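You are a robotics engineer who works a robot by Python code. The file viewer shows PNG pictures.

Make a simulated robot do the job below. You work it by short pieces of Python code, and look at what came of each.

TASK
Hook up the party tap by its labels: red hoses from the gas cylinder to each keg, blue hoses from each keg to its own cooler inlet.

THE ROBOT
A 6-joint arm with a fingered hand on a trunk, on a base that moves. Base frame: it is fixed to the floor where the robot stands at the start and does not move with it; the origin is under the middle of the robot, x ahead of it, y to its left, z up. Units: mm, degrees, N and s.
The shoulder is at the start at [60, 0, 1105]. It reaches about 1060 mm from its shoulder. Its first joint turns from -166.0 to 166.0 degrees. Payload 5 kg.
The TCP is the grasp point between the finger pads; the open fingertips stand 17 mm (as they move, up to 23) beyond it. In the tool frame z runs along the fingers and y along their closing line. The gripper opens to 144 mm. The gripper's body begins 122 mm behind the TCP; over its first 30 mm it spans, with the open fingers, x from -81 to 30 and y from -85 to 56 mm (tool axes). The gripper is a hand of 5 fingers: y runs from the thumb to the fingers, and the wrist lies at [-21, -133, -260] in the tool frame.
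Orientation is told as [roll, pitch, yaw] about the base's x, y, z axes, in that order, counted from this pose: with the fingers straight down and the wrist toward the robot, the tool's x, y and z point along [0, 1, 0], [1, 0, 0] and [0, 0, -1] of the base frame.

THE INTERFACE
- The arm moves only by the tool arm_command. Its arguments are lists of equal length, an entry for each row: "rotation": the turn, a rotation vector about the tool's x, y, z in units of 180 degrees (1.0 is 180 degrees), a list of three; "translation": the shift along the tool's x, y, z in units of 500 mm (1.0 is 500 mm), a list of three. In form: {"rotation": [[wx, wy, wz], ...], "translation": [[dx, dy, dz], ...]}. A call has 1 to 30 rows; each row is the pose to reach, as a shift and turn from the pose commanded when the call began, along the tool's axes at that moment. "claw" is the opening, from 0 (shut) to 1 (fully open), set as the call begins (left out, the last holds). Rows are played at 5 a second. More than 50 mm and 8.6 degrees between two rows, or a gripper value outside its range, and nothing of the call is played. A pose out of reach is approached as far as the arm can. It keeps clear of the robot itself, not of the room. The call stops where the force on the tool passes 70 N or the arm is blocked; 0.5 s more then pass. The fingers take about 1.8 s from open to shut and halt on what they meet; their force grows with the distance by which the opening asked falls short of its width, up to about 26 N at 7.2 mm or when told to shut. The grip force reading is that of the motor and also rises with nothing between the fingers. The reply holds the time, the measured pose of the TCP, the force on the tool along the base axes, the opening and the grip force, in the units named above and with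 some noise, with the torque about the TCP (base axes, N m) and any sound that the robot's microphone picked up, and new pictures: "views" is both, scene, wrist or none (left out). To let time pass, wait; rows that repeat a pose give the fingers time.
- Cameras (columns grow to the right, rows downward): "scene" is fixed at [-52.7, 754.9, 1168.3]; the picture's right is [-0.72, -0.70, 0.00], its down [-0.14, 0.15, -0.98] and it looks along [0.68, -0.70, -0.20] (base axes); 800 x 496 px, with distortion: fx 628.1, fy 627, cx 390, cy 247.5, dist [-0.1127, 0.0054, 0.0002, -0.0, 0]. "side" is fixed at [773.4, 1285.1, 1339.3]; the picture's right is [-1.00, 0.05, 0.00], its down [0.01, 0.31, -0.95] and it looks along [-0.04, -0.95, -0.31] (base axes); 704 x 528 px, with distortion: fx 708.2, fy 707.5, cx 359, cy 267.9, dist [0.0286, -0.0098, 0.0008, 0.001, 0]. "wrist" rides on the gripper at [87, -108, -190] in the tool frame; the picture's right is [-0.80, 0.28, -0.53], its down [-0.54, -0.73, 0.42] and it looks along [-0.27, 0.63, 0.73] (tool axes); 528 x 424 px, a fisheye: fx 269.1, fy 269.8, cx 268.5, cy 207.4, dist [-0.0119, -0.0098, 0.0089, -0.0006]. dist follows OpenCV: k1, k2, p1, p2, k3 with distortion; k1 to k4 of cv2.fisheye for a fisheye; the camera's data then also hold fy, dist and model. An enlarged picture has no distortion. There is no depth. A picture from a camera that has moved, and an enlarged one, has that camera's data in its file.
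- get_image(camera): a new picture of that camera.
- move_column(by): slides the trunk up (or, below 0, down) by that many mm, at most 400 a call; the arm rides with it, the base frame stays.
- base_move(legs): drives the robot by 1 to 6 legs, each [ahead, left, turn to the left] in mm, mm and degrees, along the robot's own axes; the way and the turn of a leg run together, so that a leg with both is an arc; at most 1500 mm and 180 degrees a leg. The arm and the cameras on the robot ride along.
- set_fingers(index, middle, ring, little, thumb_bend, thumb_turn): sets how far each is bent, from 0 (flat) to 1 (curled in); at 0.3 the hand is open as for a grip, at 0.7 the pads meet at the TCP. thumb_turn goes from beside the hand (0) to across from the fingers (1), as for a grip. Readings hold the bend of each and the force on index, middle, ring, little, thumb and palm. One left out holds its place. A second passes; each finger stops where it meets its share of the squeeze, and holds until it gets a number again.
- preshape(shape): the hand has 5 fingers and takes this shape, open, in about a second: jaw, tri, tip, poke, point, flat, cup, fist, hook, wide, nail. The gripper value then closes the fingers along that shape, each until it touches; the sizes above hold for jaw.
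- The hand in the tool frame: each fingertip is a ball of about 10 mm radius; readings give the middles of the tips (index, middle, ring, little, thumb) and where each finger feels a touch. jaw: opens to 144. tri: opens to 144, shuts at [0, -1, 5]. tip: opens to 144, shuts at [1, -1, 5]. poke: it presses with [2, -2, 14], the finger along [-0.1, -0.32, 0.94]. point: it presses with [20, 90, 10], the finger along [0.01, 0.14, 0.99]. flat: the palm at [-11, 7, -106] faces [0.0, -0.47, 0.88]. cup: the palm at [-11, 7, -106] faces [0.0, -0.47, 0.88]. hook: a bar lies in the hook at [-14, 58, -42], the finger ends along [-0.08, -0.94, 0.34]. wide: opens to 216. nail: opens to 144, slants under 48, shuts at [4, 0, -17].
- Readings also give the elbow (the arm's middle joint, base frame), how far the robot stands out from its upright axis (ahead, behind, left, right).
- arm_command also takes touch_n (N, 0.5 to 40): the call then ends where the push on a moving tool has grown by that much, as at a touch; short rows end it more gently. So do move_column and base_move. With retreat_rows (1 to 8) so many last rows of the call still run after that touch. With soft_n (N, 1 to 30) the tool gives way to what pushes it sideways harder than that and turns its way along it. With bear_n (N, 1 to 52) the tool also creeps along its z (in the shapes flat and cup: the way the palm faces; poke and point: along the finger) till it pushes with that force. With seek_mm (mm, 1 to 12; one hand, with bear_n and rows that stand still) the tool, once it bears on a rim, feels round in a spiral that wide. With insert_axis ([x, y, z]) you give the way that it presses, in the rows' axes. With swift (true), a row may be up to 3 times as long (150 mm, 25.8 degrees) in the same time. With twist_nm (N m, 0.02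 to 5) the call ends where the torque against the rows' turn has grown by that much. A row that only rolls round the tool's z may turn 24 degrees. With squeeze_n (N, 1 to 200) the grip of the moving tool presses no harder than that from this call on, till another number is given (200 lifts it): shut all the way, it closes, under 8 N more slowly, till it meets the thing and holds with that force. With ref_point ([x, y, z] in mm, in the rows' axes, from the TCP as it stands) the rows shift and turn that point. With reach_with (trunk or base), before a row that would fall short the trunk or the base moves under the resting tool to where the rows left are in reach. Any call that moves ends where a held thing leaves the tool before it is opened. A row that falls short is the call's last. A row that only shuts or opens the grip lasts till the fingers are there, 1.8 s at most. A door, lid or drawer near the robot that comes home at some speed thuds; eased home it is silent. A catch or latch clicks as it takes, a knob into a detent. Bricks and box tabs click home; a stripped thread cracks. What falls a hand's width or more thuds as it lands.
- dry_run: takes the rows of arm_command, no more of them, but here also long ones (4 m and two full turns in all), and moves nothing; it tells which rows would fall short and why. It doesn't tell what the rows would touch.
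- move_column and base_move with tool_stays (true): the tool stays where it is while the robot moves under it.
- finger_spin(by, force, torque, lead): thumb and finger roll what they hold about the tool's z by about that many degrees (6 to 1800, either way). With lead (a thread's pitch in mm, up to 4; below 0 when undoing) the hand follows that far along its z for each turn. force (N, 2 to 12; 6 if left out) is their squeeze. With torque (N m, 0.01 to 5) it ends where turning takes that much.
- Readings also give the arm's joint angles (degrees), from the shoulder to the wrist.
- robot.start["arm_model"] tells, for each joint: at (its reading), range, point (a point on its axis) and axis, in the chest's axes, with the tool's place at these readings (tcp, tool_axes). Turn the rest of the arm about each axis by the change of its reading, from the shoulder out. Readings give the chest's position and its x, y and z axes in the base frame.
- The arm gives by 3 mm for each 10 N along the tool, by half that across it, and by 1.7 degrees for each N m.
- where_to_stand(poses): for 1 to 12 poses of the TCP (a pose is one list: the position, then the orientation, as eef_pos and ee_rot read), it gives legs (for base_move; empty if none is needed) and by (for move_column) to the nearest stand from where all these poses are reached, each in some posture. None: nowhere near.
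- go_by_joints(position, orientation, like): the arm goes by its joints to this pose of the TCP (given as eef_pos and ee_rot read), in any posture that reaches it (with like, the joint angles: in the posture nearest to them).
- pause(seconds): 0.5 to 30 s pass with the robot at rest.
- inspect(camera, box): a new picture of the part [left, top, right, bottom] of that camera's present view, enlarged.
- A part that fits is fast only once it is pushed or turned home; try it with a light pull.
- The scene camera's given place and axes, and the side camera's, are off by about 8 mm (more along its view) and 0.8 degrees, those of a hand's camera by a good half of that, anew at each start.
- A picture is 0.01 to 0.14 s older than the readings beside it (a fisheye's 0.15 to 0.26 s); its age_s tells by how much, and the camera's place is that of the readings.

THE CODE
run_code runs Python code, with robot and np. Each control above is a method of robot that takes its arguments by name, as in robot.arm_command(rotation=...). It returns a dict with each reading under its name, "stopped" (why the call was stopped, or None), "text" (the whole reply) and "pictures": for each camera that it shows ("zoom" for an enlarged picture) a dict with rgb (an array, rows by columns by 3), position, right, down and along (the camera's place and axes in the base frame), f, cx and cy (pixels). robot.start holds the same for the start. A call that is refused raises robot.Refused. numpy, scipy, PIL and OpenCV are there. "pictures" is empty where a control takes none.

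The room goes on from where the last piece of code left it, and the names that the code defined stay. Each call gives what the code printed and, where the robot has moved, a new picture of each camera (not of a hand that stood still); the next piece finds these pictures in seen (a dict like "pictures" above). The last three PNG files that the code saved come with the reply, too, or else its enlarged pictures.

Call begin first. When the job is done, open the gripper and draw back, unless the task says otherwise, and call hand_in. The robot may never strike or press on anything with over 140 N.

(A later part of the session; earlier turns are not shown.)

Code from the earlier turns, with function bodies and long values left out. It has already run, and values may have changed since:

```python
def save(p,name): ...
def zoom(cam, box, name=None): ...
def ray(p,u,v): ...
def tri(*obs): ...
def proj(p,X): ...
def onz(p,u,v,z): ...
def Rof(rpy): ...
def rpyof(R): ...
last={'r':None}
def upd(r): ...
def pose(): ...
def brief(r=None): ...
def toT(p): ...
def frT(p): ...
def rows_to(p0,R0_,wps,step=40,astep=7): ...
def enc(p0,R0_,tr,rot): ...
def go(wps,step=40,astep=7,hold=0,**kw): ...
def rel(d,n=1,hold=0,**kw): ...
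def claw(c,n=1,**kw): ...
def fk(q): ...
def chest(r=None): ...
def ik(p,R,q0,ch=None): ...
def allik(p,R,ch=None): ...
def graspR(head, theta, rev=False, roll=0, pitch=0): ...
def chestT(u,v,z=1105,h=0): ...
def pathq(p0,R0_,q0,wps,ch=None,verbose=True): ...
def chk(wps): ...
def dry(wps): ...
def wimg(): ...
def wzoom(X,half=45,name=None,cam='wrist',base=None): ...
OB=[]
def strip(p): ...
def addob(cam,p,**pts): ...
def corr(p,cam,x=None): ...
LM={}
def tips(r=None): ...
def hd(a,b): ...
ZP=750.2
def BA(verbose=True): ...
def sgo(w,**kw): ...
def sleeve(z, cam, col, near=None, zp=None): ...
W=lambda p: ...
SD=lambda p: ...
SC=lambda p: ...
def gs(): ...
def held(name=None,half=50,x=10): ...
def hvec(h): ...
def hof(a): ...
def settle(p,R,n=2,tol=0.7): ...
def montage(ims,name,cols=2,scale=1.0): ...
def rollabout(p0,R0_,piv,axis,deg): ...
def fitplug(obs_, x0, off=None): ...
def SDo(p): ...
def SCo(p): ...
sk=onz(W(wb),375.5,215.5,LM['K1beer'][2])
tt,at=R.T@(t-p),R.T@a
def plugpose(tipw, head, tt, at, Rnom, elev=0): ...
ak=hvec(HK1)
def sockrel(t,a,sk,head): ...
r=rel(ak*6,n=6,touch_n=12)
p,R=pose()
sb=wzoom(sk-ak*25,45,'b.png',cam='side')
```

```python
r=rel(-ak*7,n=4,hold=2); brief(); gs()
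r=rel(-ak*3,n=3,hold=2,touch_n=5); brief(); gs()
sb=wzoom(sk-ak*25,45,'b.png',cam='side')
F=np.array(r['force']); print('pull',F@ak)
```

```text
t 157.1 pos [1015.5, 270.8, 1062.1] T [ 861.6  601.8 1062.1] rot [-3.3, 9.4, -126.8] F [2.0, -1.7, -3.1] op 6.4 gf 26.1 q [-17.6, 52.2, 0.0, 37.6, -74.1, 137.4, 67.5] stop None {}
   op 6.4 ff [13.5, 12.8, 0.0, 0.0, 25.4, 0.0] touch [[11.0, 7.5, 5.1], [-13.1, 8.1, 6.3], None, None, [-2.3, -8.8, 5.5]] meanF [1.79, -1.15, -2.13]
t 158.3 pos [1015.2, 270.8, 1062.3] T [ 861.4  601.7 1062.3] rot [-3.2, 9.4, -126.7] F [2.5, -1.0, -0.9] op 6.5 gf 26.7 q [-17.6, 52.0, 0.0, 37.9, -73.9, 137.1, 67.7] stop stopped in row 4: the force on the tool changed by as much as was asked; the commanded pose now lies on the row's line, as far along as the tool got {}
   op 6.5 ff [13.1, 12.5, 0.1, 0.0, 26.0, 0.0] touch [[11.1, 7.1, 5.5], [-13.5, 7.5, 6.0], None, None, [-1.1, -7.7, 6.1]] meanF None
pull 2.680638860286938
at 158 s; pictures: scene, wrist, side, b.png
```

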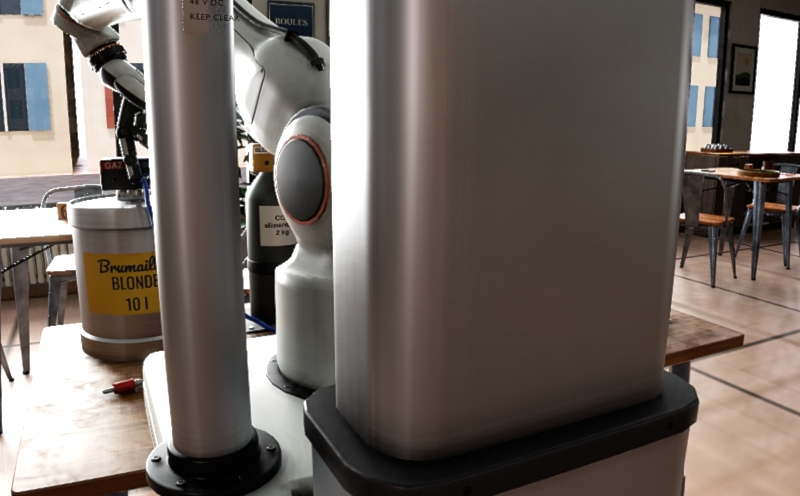

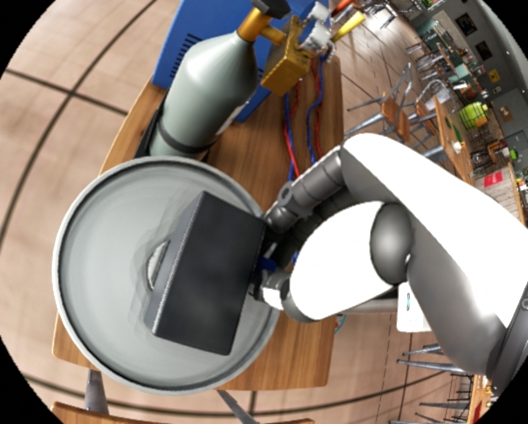

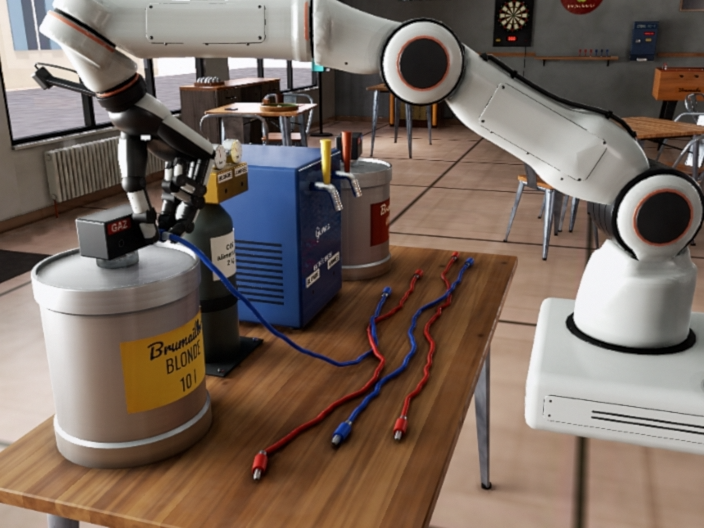

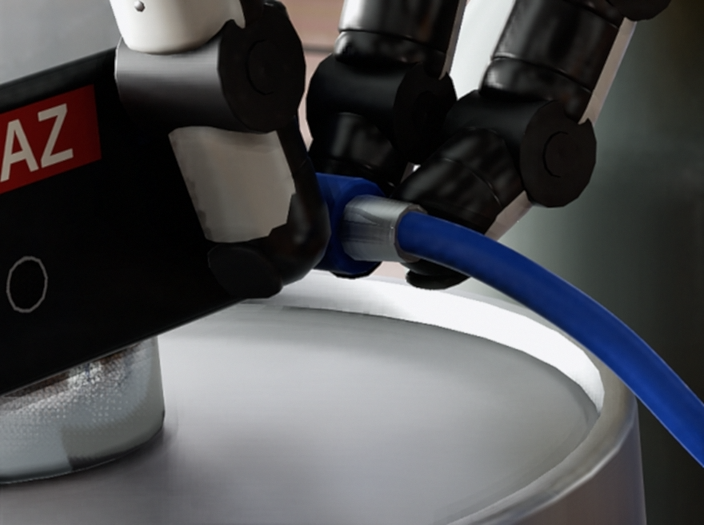

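```python
r=claw(0.3,n=4); brief(); gs()
p,R=pose()
sgo([(p+[0,0,35]-ak*12,R),(p+[0,0,50]-ak*110,R),(frT([660,600,1080]),graspR(20,0))],step=25,astep=6,hold=2)
sb=wzoom(sk-ak*25,60,'b.png',cam='side')
b=wimg(); wa=wzoom(frT([700,680,750]),45,'a.png')
```

```text
t 159.9 pos [1014.4, 271.6, 1061.6] T [ 860.3  602.2 1061.6] rot [-3.4, 9.4, -126.9] F [0.5, 0.5, -0.2] op 43.7 gf 0.1 q [-17.6, 52.0, 0.0, 37.8, -74.0, 137.3, 67.7] stop None {}
   op 43.7 ff [0.0, 0.0, 0.0, 0.0, 0.0, 0.0] touch None meanF [0.82, 0.07, -0.54]
 ok min [-30.9  -2.4  37.5 -78.5  77.8  62.4] max [-17.7  50.4 116.  -61.8 143.2  81.5] end [-30.9  -2.4 116.  -62.6  77.8  76. ] err 0.0 dq 8.9
every row is in reach
t 163.7 pos [824.3, 338.6, 1080.1] T [ 658.8  600.1 1080.1] rot [-0.1, -0.2, -69.6] F [1.0, 0.4, 0.3] op 43.6 gf 0.2 q [-31.0, -2.1, 0.0, 116.1, -62.8, 77.5, 76.3] stop None {}
at 164 s; pictures: scene, wrist, side, b.png, a.png
```

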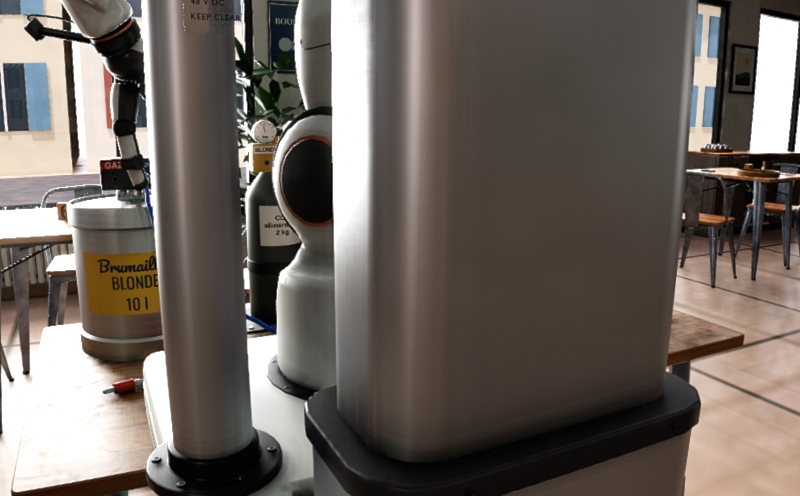

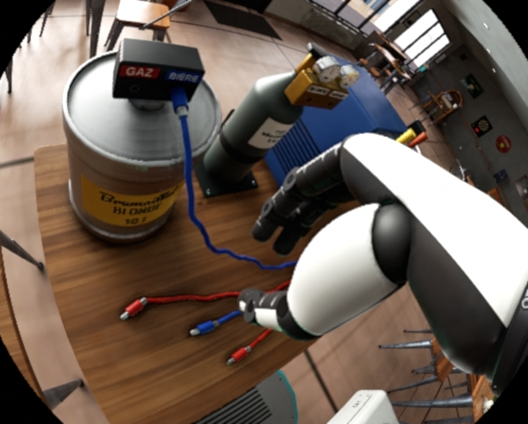

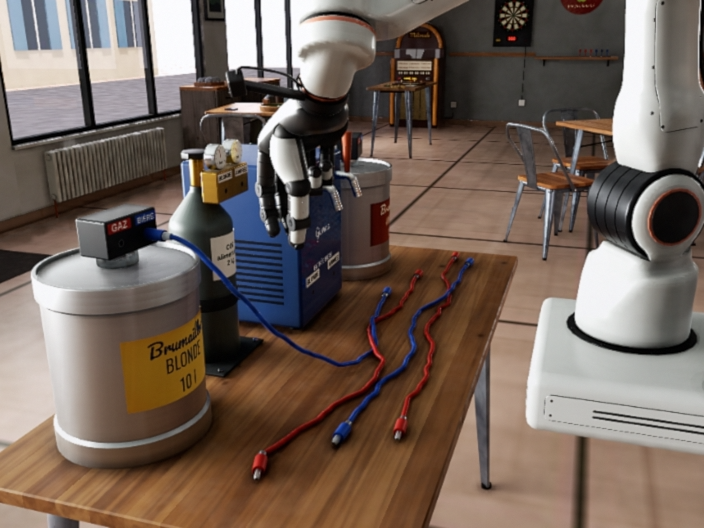

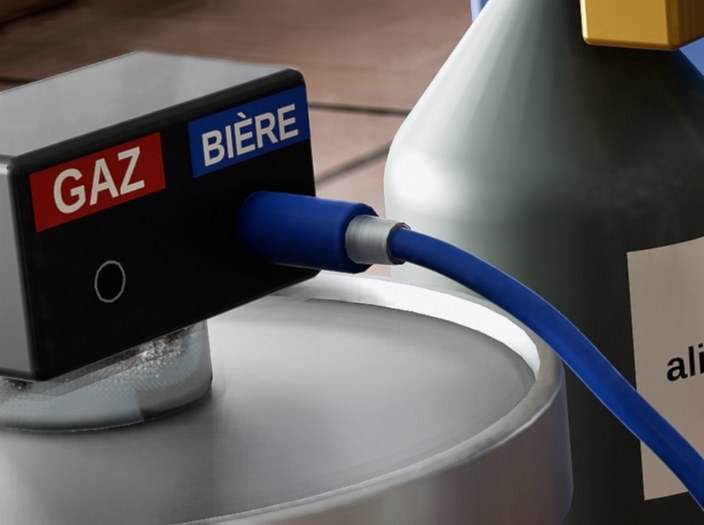

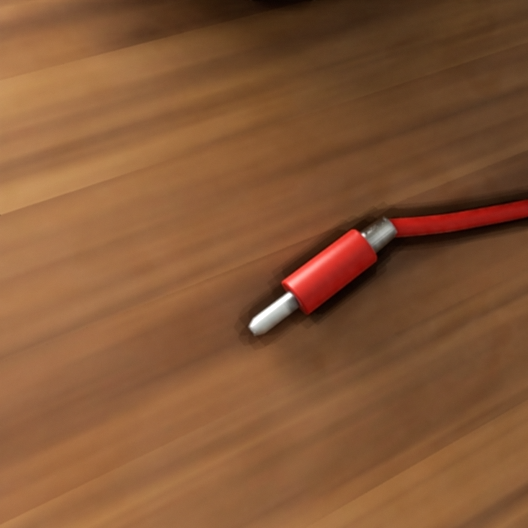

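```python
sgo([(frT([620,560,1080]),graspR(10,10))],step=30)
r=upd(robot.base_move(legs=[[-20,-330,0]])); brief(); print(toT(r['chest position']),r['robot x, y, heading'])
sc=wzoom(frT([640,-150,750]),110,'a.png',cam='scene')
sb=wzoom(frT([640,-50,750]),90,'b.png',cam='side')
```

```text
ok min [-30.8 -14.3 118.8 -63.1  73.9  79.3] max [-29.6  -4.8 128.8 -62.8  76.7  91.6] end [-29.6 -14.3 128.8 -63.1  73.9  91.6] err 0.0 dq 3.2
every row is in reach
t 164.9 pos [773.2, 313.2, 1080.1] T [ 619.4  558.8 1080.1] rot [10.2, -0.1, -80.3] F [-1.0, 0.7, 0.7] op 43.6 gf 0.1 q [-29.6, -14.1, 0.0, 128.8, -63.3, 73.9, 92.2] stop None {}
t 167.2 pos [643.9, 13.0, 1079.9] T [ 600.6  232.4 1079.9] rot [10.1, -0.1, -80.3] F [0.3, -0.2, 0.4] op 43.6 gf 0.1 q [-29.6, -13.9, 0.0, 128.7, -63.3, 73.9, 92.1] stop None {}
[ 119.5  146.4 1115.5] [163.2, 94.9, -19.9]
at 167 s; pictures: scene, wrist, side, a.png, b.png
```

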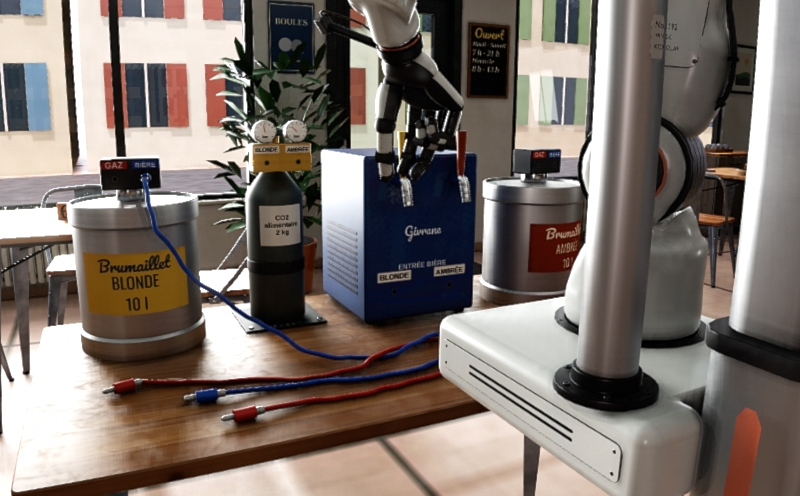

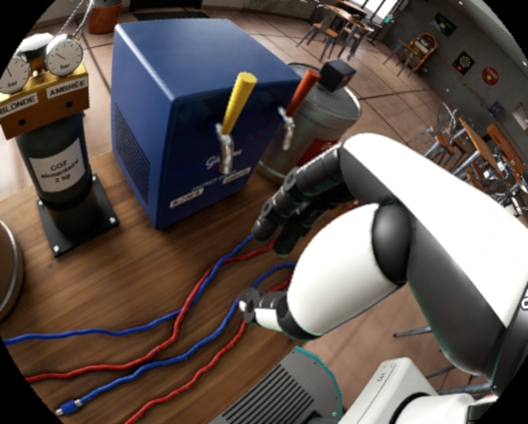

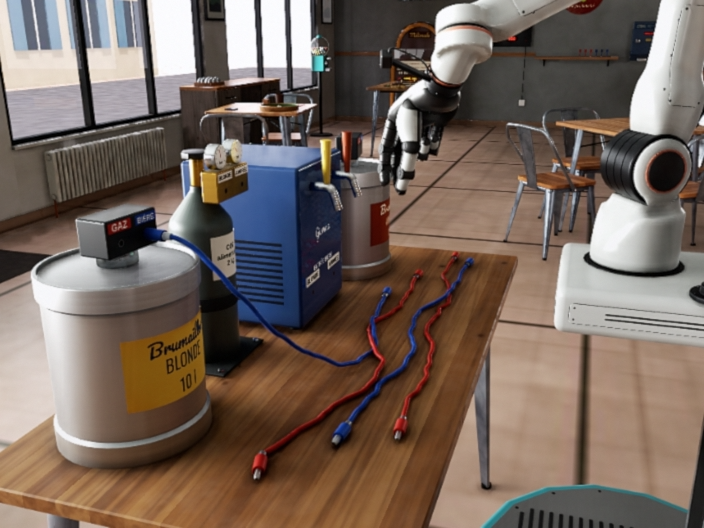

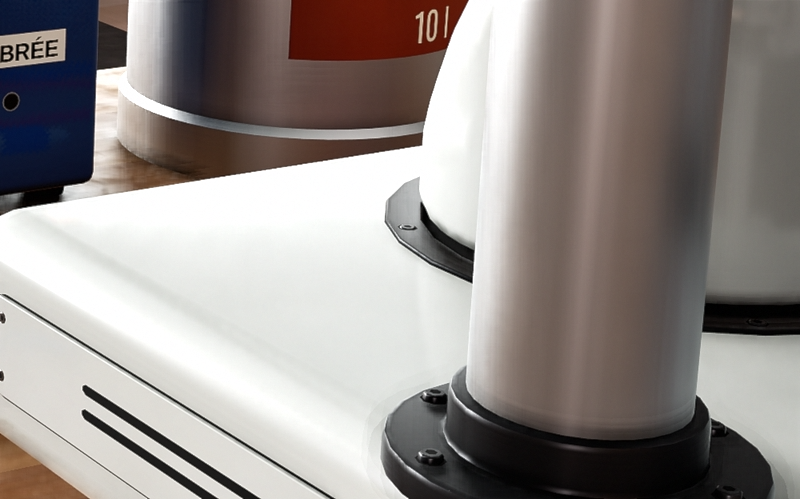

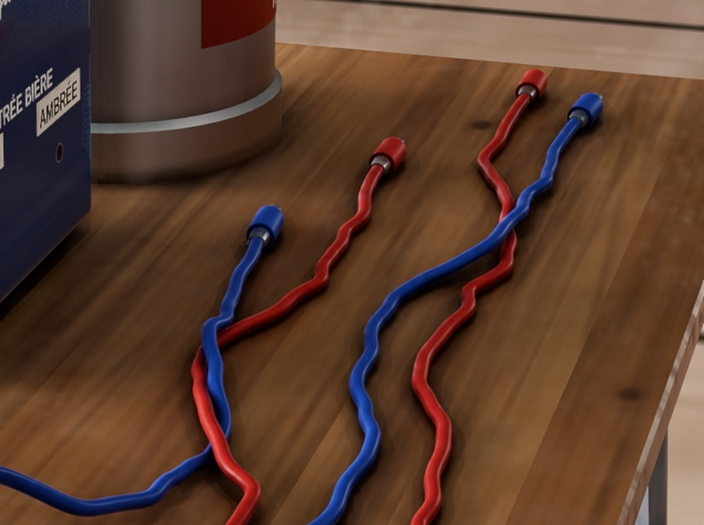

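```python
X=onz(SD(sb),265,222,ZP); print(toT(X))
Rp=graspR(-112,50,True); Rc=graspR(-20.3,50,True)
for q in allik(X+[0,0,80],Rp):
    print(q)
    pathq(X+[0,0,80],Rp,q,[(X+[0,0,6],Rp),(frT([660,-20,830]),graspR(-85,50,True)),(frT([680,100,830]),graspR(-45,50,True)),(frT([740,140,815]),Rc),(frT([790,140,815]),Rc)])
print(last['r']['joint angles'])
```

```text
[698.1 -73.7 750.2]
[   4.5   33.1    0.   128.5 -141.    54.4   85.3]
 BAD min [   4.5   25.9  118.3 -273.2   56.    87.1] max [  20.5   45.4  147.8 -143.    62.4  126. ] end [  18.2   39.5  118.3 -273.2   60.1  126. ] err 0.0 dq 4.4
[  4.5  33.1   0.  128.5  67.8 -54.4 -65.9]
 BAD min [  4.5  25.9 118.3 -61.  -62.4 -63.1] max [ 20.5  45.4 147.8  66.7 -56.  -21.7] end [ 18.2  39.5 118.3 -61.  -60.1 -21.7] err 0.0 dq 4.7
[-29.6, -13.9, 0.0, 128.7, -63.3, 73.9, 92.1]
at 167 s; pictures: none, as the robot has not moved
```

```python
r=upd(robot.base_move(legs=[[-80,0,0]])); brief(); print(toT(r['chest position']))
KEY=np.array([[0,0,15],[92,-120,-205],[-82,45,-100],[0,60,-60],[-21,-133,-260]])
def jenv(q0,q1,n=12):
    c,C=chest()
    for s in np.linspace(0,1,n):
        q=np.array(q0)*(1-s)+np.array(q1)*s; p,R,pts=fk(q); P=toT((KEY@R.T+p)@C.T+c)
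        print(round(s,2),'tip',P[0].round(),'cam',P[1].round(),'maxu',P[:,0].max().round(),'minz',P[:,2].min().round())
pt=frT([600,-70,960])
qs=[q for q in allik(pt,Rp) if q[5]<0]; print(qs)
jenv(last['r']['joint angles'],qs[0])
pathq(pt,Rp,qs[0],[(X+[0,0,80],Rp),(X+[0,0,6],Rp),(frT([660,-20,830]),graspR(-85,50,True)),(frT([680,100,830]),graspR(-45,50,True)),(frT([740,140,815]),Rc),(frT([790,140,815]),Rc)]);
```

```text
t 168.3 pos [570.5, 38.7, 1079.5] T [ 522.9  231.5 1079.5] rot [10.1, -0.2, -80.2] F [0.2, 0.3, 0.3] op 43.6 gf 0.1 q [-29.6, -13.9, 0.0, 128.7, -63.4, 73.9, 92.2] stop None {}
[  41.   146.8 1116. ]
[array([  4.3,  10.7,   0. , 134.1,  81.6, -45. , -90.5])]
0.0 tip [ 525.  235. 1065.] cam [ 511.  365. 1297.] maxu 544.0 minz 1065.0
0.09 tip [ 511.  267. 1027.] cam [ 503.  380. 1268.] maxu 554.0 minz 1027.0
0.18 tip [ 506.  296. 1002.] cam [ 492.  388. 1252.] maxu 567.0 minz 1002.0
0.27 tip [515. 318. 987.] cam [ 482.  386. 1243.] maxu 584.0 minz 987.0
0.36 tip [537. 327. 979.] cam [ 475.  377. 1233.] maxu 608.0 minz 979.0
0.45 tip [571. 321. 974.] cam [ 472.  361. 1218.] maxu 637.0 minz 974.0
0.55 tip [611. 295. 970.] cam [ 475.  341. 1195.] maxu 667.0 minz 970.0
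0.64 tip [648. 247. 966.] cam [ 484.  317. 1165.] maxu 694.0 minz 966.0
0.73 tip [673. 177. 961.] cam [ 495.  286. 1128.] maxu 711.0 minz 961.0
0.82 tip [677.  92. 956.] cam [ 505.  247. 1090.] maxu 715.0 minz 956.0
0.91 tip [652.   2. 952.] cam [ 504.  200. 1052.] maxu 699.0 minz 952.0
1.0 tip [600. -81. 950.] cam [ 488.  150. 1021.] maxu 662.0 minz 950.0
 ok min [  3.8  14.1 103.9 -65.9 -58.9 -87.9] max [ 17.2  50.  135.6  79.9 -45.7 -12.7] end [ 15.6  46.  103.9 -65.9 -56.9 -12.7] err 0.0 dq 4.9
at 168 s; pictures: scene, wrist, side
```

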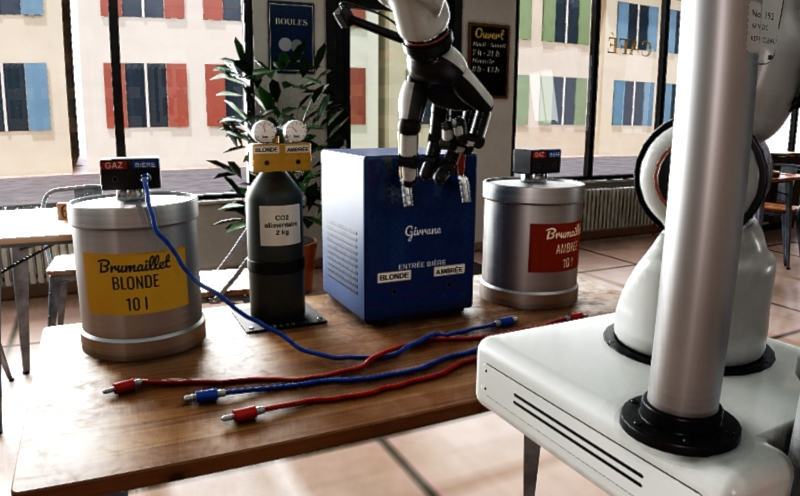

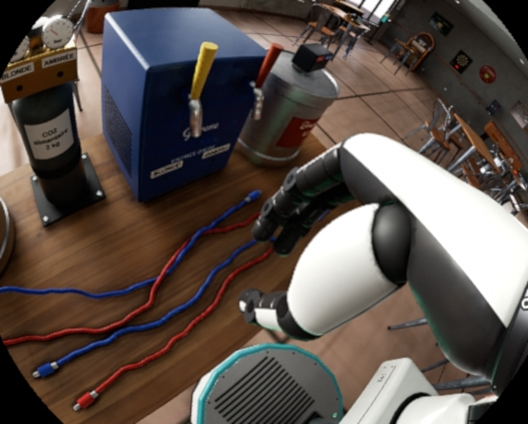

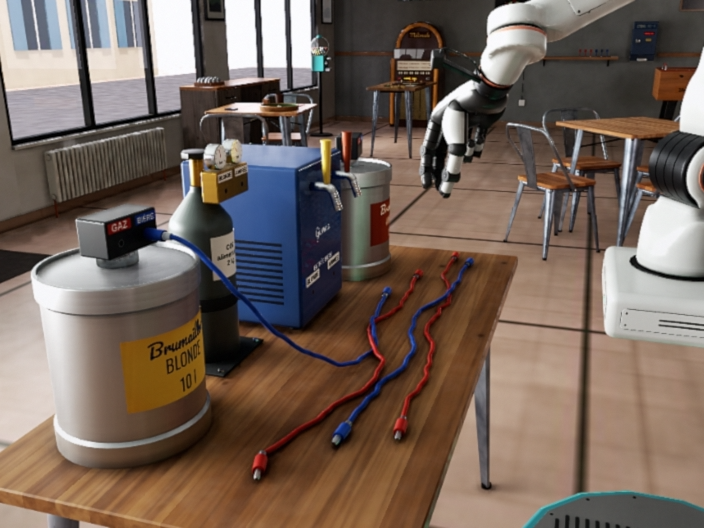

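```python
pt=frT([530,-100,1000])
qs=[q for q in allik(pt,Rp) if q[5]<0]; print(qs)
jenv(last['r']['joint angles'],qs[0],8)
def gojoints(p,R,q):
    r=upd(robot.go_by_joints(position=list(map(float,p)),orientation=list(map(float,rpyof(R))),like=list(map(float,q)))); brief(); return r
gojoints(pt,Rp,qs[0])
upd(robot.preshape(shape='tip')); claw(0.3,n=2)
```

```text
[array([ 10.8,  -4.3,   0. , 144.1,  79.1, -38.5, -97.8])]
0.0 tip [ 525.  235. 1065.] cam [ 511.  365. 1297.] maxu 544.0 minz 1065.0
0.14 tip [ 498.  271. 1015.] cam [ 490.  375. 1261.] maxu 552.0 minz 1015.0
0.29 tip [501. 296. 993.] cam [ 465.  366. 1248.] maxu 570.0 minz 993.0
0.43 tip [535. 292. 986.] cam [ 446.  341. 1233.] maxu 602.0 minz 986.0
0.57 tip [586. 246. 986.] cam [ 440.  305. 1202.] maxu 638.0 minz 986.0
0.71 tip [623. 149. 988.] cam [ 445.  258. 1155.] maxu 661.0 minz 988.0
0.86 tip [610.  17. 989.] cam [ 446.  194. 1104.] maxu 651.0 minz 989.0
1.0 tip [ 530. -111.  990.] cam [ 418.  120. 1061.] maxu 592.0 minz 990.0
t 174.5 pos [464.5, -275.2, 999.7] T [530.6 -99.7 999.7] rot [-50.0, -0.1, -22.1] F [0.3, 0.4, -0.1] op 43.6 gf 0.1 q [10.2, -4.2, 0.0, 143.9, 80.1, -39.0, -98.3] stop None {}
at 178 s; pictures: scene, wrist, side
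```

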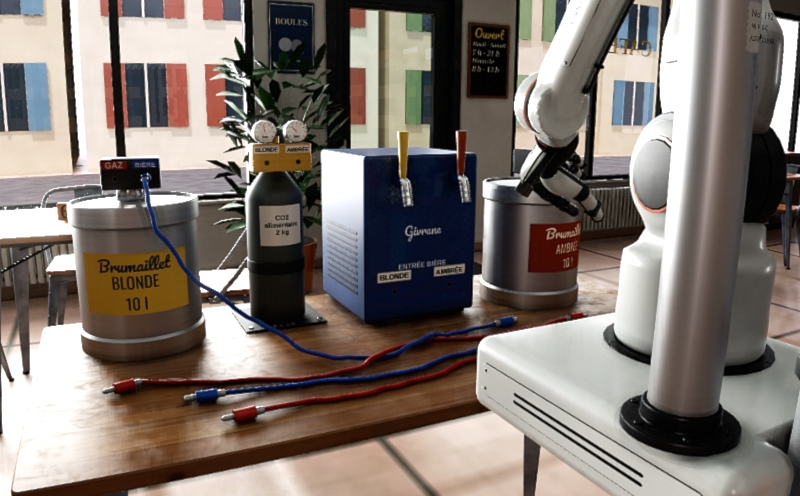

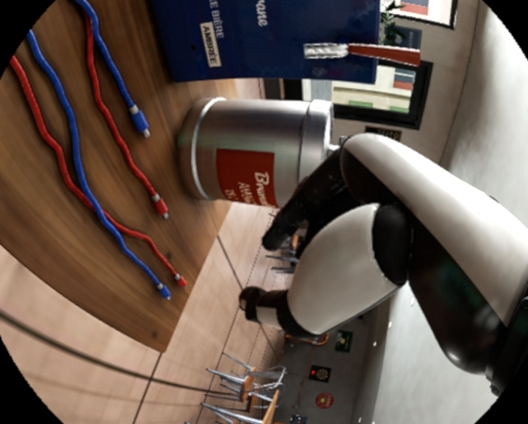

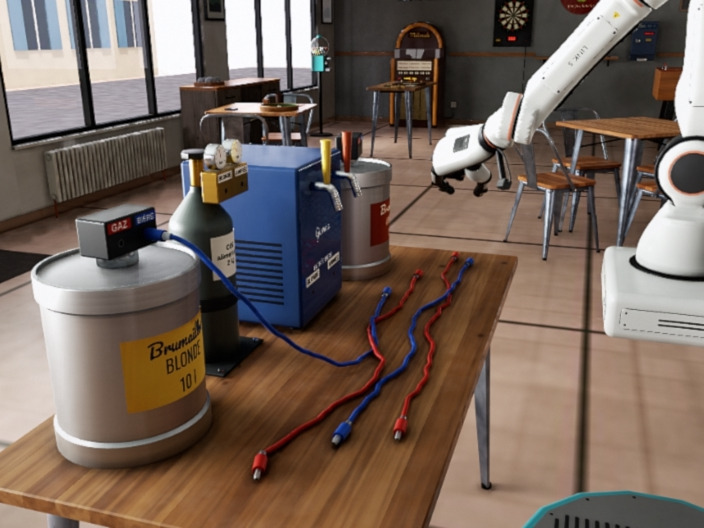

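```python
wa=wzoom(X,40,'a.png')
sgo([(frT([630,-20,890]),graspR(-85,50,True)),(frT([670,100,860]),graspR(-45,50,True)),(frT([720,140,850]),Rc)],step=30,astep=6,hold=3)
wb=wzoom(LM['Cbl'],45,'b.png'); print(proj(W(wb),LM['Cbl']))
wc=wzoom(LM['Cam'],45,'c.png'); print(proj(W(wc),LM['Cam']))
```

```text
ok min [  9.1  -2.2 118.1 -64.6 -58.7 -93.7] max [ 17.7  35.1 144.1  74.1 -37.8 -16.3] end [ 17.7  35.1 118.1 -64.6 -58.7 -16.3] err 0.0 dq 5.9
every row is in reach
t 182.5 pos [723.4, -115.2, 849.0] T [719.2 139.2 849. ] rot [-49.8, -0.1, 69.9] F [0.2, 0.6, -0.1] op 42.6 gf 0.0 q [17.8, 35.1, 0.0, 118.1, -64.8, -59.0, -16.1] stop None {}
[270.9 258.7]
[288.7 295.2]
at 183 s; pictures: scene, wrist, side, a.png, b.png, c.png
```

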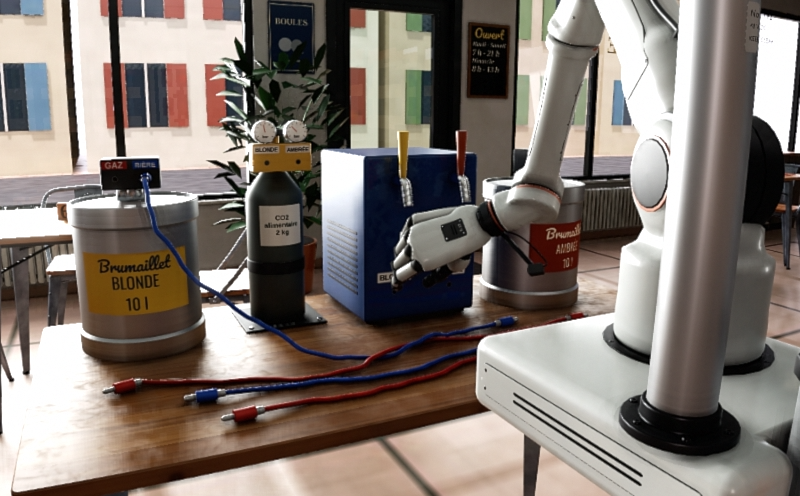

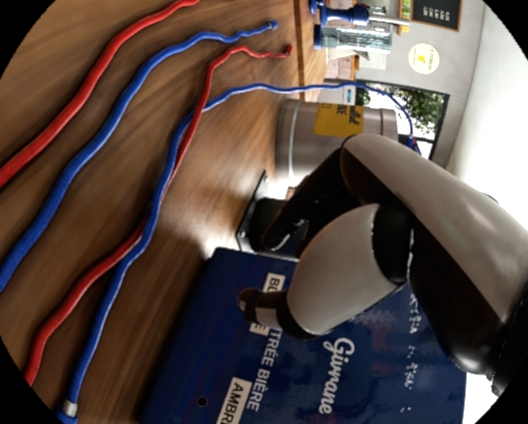

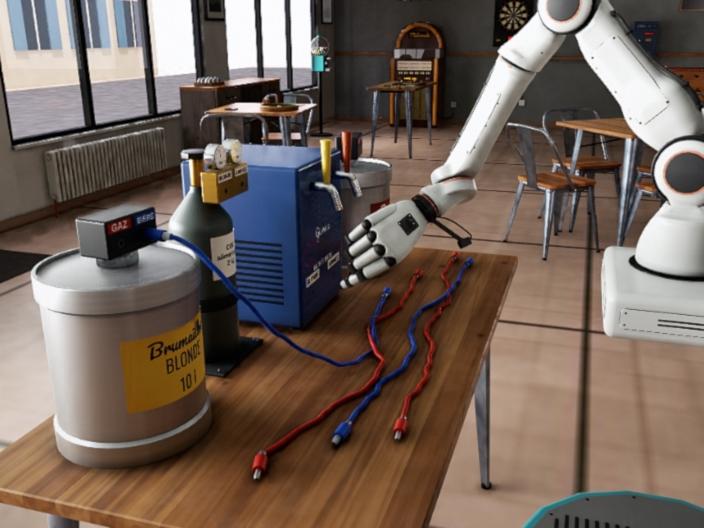

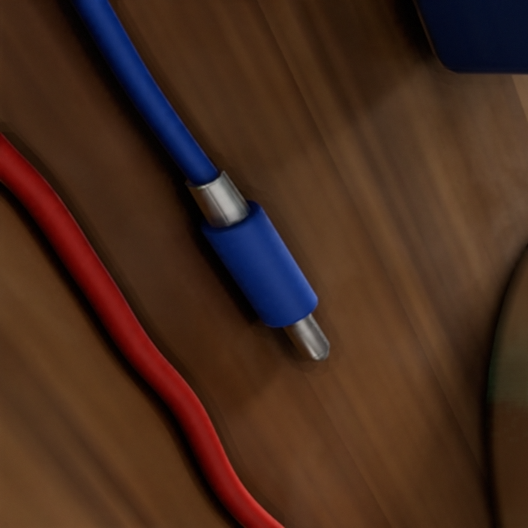

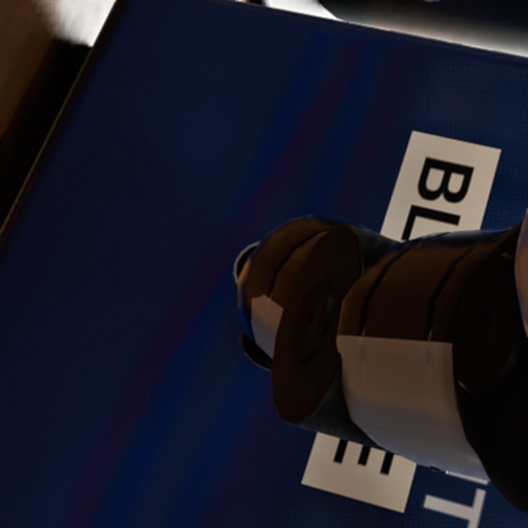

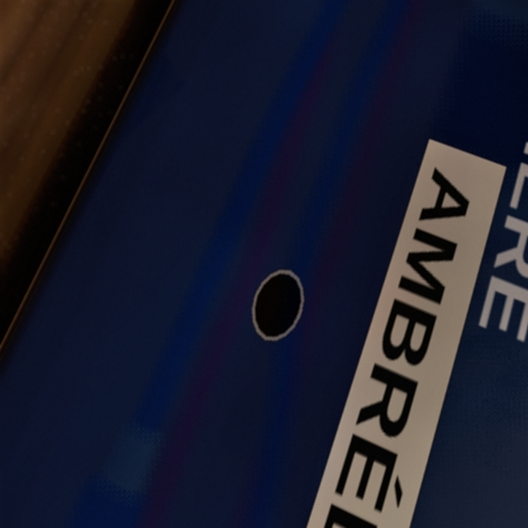

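```python
STN=2
def addob(cam,p,**pts):
    for k,(u,v) in pts.items():
        q=strip(p); q['stn']=STN; OB.append((cam,q,k,u,v))
addob('wrist',wc,Cam=(278,305))
tipB=onz(W(wa),322,358,ZP); ferB=onz(W(wa),205,183,ZP); print(toT(tipB),toT(ferB),hof(tipB-ferB),np.linalg.norm(tipB-ferB))
sgo([(frT([740,140,875]),Rc)],hold=3)
wb=wzoom(LM['Cbl'],45,'b.png'); print(proj(W(wb),LM['Cbl']))
h=hof(tipB-ferB); a=hvec(h); Rp=graspR(h,50,True); g=tipB-a*42; g[2]=790
sgo([(frT([670,100,860]),graspR(-45,50,True)),(frT([680,-30,850]),graspR(-90,50,True)),(g,Rp)],step=30,astep=6,hold=3)
wa=wzoom(tipB-a*30,45,'a.png'); print(proj(W(wa),[tipB,ferB]))
sc=wzoom(tipB-a*30+[0,0,15],45,'c.png',cam='scene'); print(proj(SC(sc),[tipB,ferB]),proj(SC(sc),tips()[[0,4]]))
```

```text
[697.5 -95.7 750.2] [691.4 -34.8 750.2] -104.30670556897068 61.20127693389594
 ok min [ 17.   33.6 115.1 -67.9 -58.2 -13.5] max [ 17.4  34.5 116.5 -66.4 -57.5 -11. ] end [ 17.   33.6 115.1 -67.9 -57.5 -11. ] err 0.0 dq 2.5
every row is in reach
t 183.4 pos [743.1, -121.0, 875.8] T [739.7 140.5 875.8] rot [-50.1, 0.1, 69.4] F [-0.3, -0.4, 0.5] op 42.6 gf 0.0 q [16.7, 33.0, 0.0, 115.8, -67.4, -57.1, -11.5] stop None {}
[276.1 255.6]
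 ok min [  3.7  25.4 117.5 -64.  -55.9 -65.7] max [ 16.8  43.1 136.3  59.8 -46.1 -14.1] end [  3.7  43.1 117.5  59.8 -51.7 -65.7] err 0.0 dq 4.8
every row is in reach
t 187.3 pos [632.6, -287.7, 789.6] T [692.8 -54.  789.6] rot [-49.7, 0.2, -14.1] F [-0.4, -0.7, -1.2] op 42.7 gf 0.0 q [3.7, 42.6, 0.0, 117.8, 59.8, -51.2, -66.0] stop None {}
[[306.  345. ]
 [225.  151.4]]
[[483.  277.5]
 [285.4 320.6]] [[282.4 122.7]
 [463.  193.8]]
at 187 s; pictures: scene, wrist, side, b.png, a.png, c.png
```

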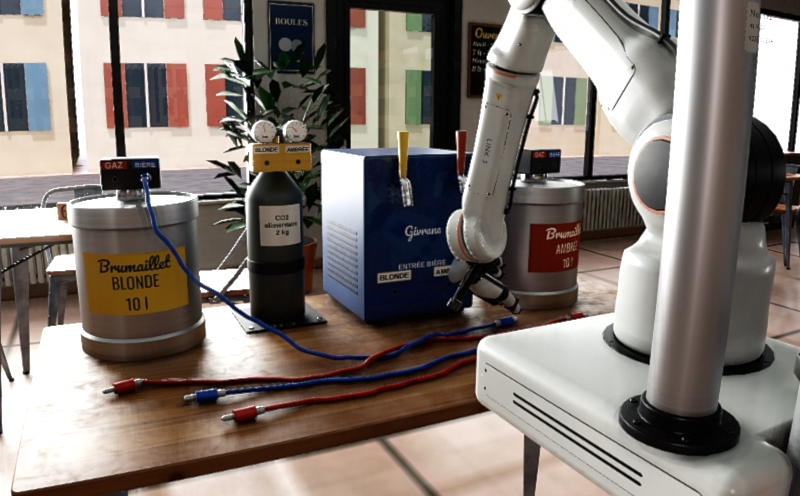

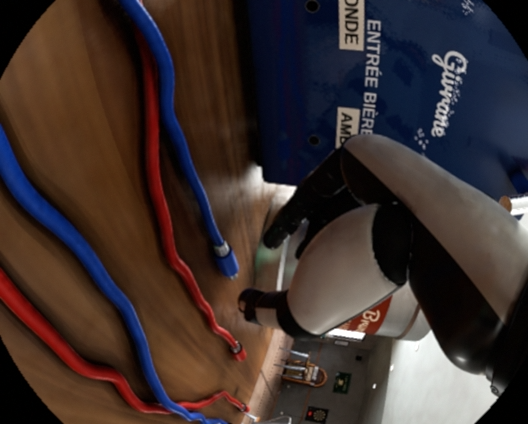

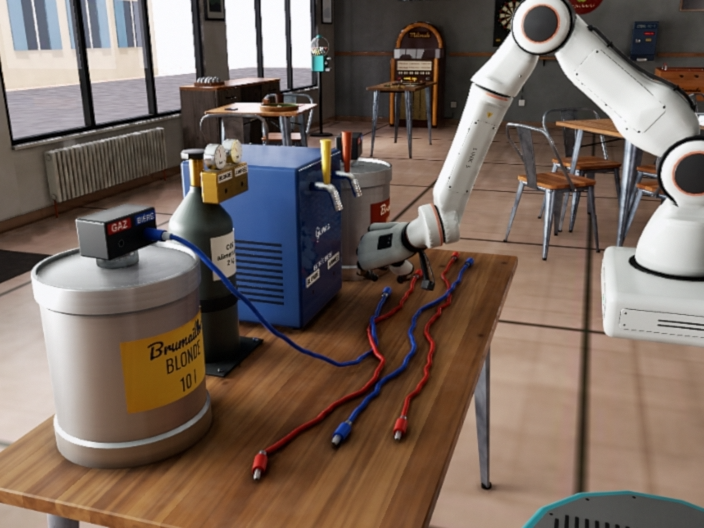

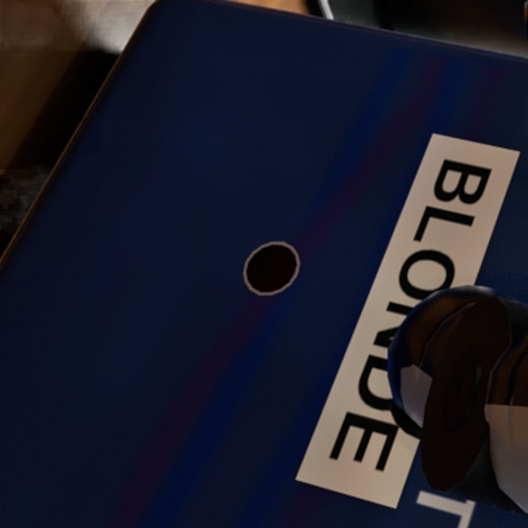

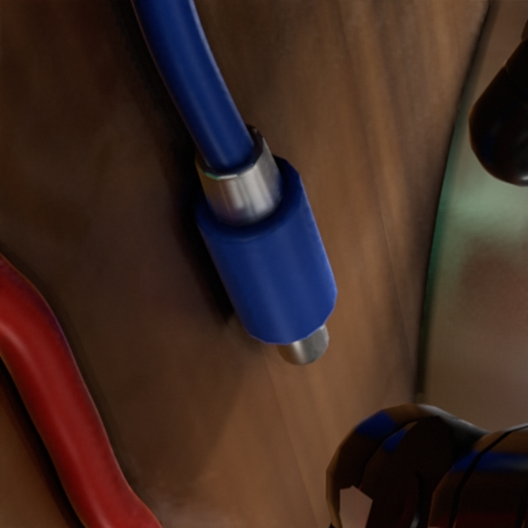

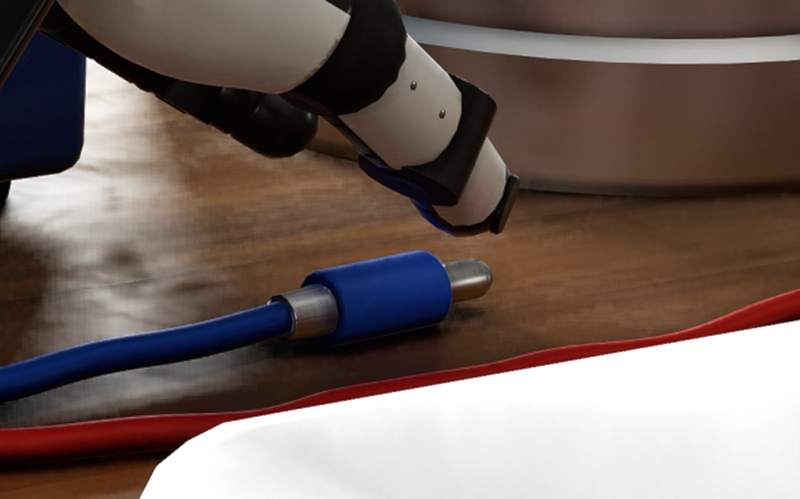

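```python
addob('wrist',wb,Cbl=(271.5,268))
t,a_,e=fitplug([(W(wa),307,349,0),(W(wa),227,153,62),(SC(sc),490,277,0),(SC(sc),284,317,62)],np.r_[tipB,-104,0]); print(toT(t),hof(a_),a_[2],e)
print(toT(onz(W(wa),307,349,ZP)),toT(onz(W(wa),227,153,ZP)))
for uv in [(5,295),(60,420),(120,515)]: print('red',toT(onz(W(wa),*uv,744)))
print(toT(tips()[[0,4]]))
```

```text
[697.1 -96.9 750.3] -105.1366348801815 -0.005441050121906485 0.3962112495654537
[697.4 -96.9 750.2] [691.7 -35.5 750.2]
red [648.7 -15.5 744. ]
red [647.5 -42.7 744. ]
red [649.2 -72.3 744. ]
[[724.2 -55.2 786.2]
 [660.2 -59.8 786.6]]
at 187 s; pictures: none, as the robot has not moved
```

```python
tipB=t; h=hof(a_); a=hvec(h); Rp=graspR(h,52,True); g=tipB-a*44; g[2]=768
go([(g,Rp)],step=15,hold=3,claw=0.23); settle(g,Rp,n=1); brief()
r=rel([0,0,-18],n=10,touch_n=2.5); brief(); gs(); print(toT(tips()[[0,4]]),r['fingertips'])
p,R=pose()
wa=wzoom(p,45,'a.png'); sc=wzoom(p,40,'c.png',cam='scene'); sb=wzoom(p,40,'b.png',cam='side')
```

```text
t 189.5 pos [634.8, -286.6, 768.6] T [694.5 -52.2 768.6] rot [-52.3, 0.2, -15.3] F [-0.8, -0.7, -0.5] op 34.2 gf 0.0 q [2.1, 47.5, 0.0, 115.3, 63.3, -56.2, -64.9] stop None {}
t 192.0 pos [635.2, -287.2, 753.5] T [695.1 -52.6 753.5] rot [-52.3, 0.2, -15.3] F [0.0, 0.2, 0.5] op 34.2 gf 0.1 q [2.2, 49.6, 0.0, 114.2, 62.7, -57.0, -63.6] stop stopped in row 10: the force on the tool changed by as much as was asked; the commanded pose now lies on the row's line, as far along as the tool got {}
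   op 34.2 ff [0.1, 0.0, 0.1, 0.0, 0.5, 0.0] touch [None, None, None, None, [5.1, -32.4, 16.5]] meanF None
[[721.8 -54.9 750.2]
 [667.4 -58.3 750.7]] [[-0.2, 26.4, 5.5], [-11.5, -6.8, -66.6], [-36.2, -10.1, -78.1], [-52.6, -12.0, -87.7], [0.2, -28.1, 4.4]]
at 192 s; pictures: scene, wrist, side, a.png, c.png, b.png
```

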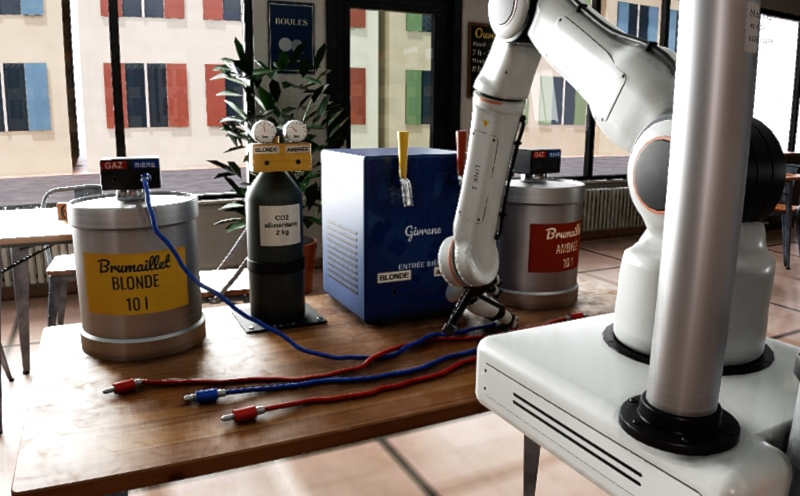

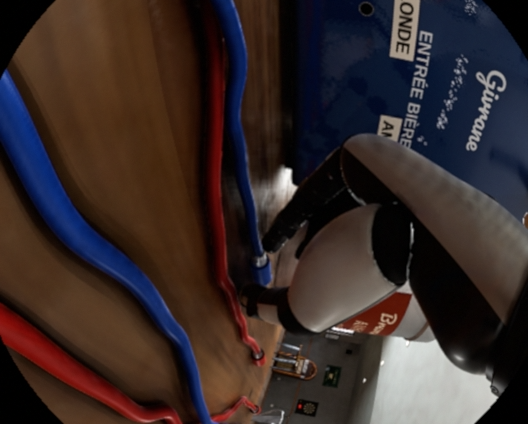

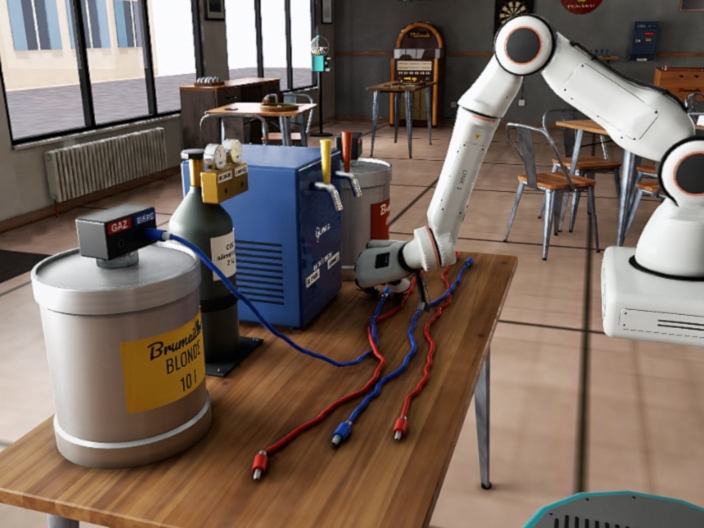

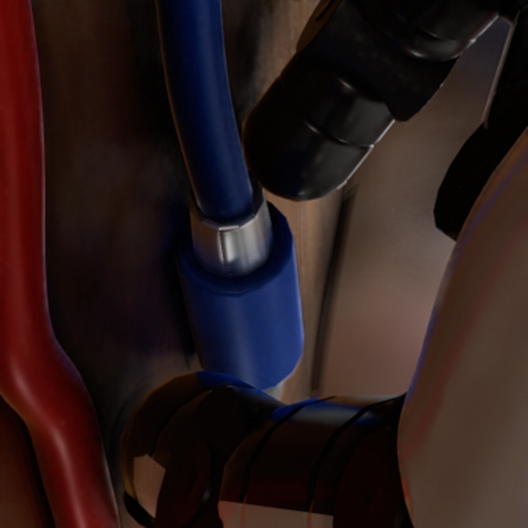

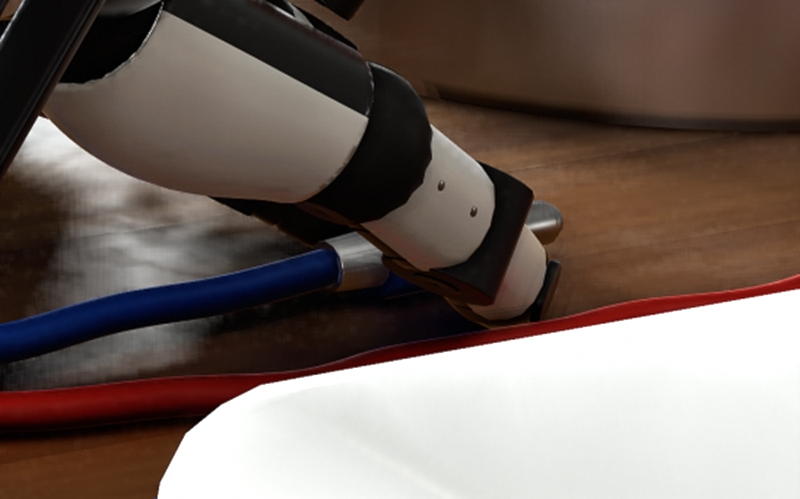

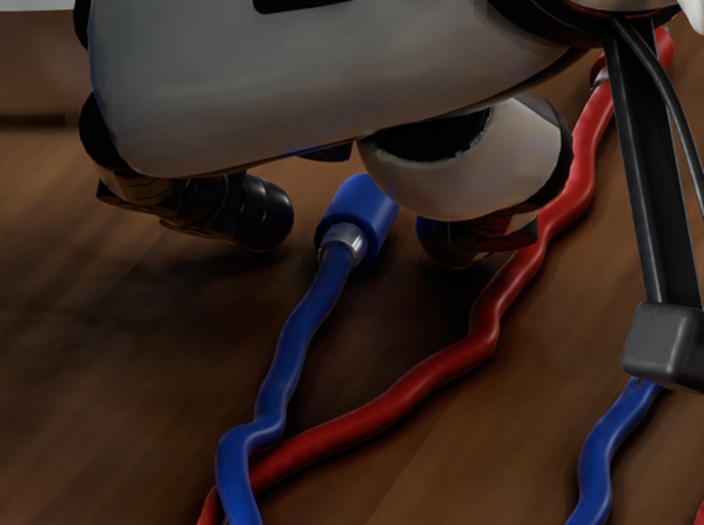

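```python
r=claw(0.0,n=8,squeeze_n=9); brief(); gs(); print(r['fingertips'])
r=rel([0,0,40]-a*10,n=5,hold=2); brief(); gs()
p,R=pose()
wa=wzoom(p,45,'a.png'); sc=wzoom(p,40,'c.png',cam='scene'); sb=wzoom(p,40,'b.png',cam='side')
```

```text
t 194.1 pos [635.3, -287.2, 754.0] T [695.2 -52.6 754. ] rot [-52.3, 0.1, -15.3] F [1.1, -0.1, 1.7] op 11.9 gf 9.0 q [2.2, 49.6, 0.0, 114.3, 62.7, -57.2, -63.4] stop None {}
   op 11.9 ff [10.6, 0.1, 0.1, 0.1, 8.0, 0.0] touch [[2.0, 8.7, 8.5], None, None, None, [-0.1, -9.8, 3.7]] meanF [0.35, -0.25, 1.65]
[[-0.2, 14.8, 5.3], [-12.2, -4.8, -80.5], [-35.1, -8.7, -91.5], [-52.6, -7.9, -99.6], [-0.1, -18.7, 4.3]]
t 195.7 pos [636.7, -278.4, 794.5] T [693.5 -43.8 794.5] rot [-52.3, 0.2, -15.3] F [0.4, -0.5, 0.8] op 10.8 gf 4.7 q [0.9, 43.4, 0.0, 117.1, 65.8, -54.8, -68.0] stop None {}
   op 10.8 ff [4.1, 0.0, 0.1, 0.0, 4.2, 0.0] touch [[1.9, 6.6, 5.8], None, None, None, [0.8, -10.1, 4.9]] meanF [-0.26, -0.48, -0.16]
at 196 s; pictures: scene, wrist, side, a.png, c.png, b.png
```

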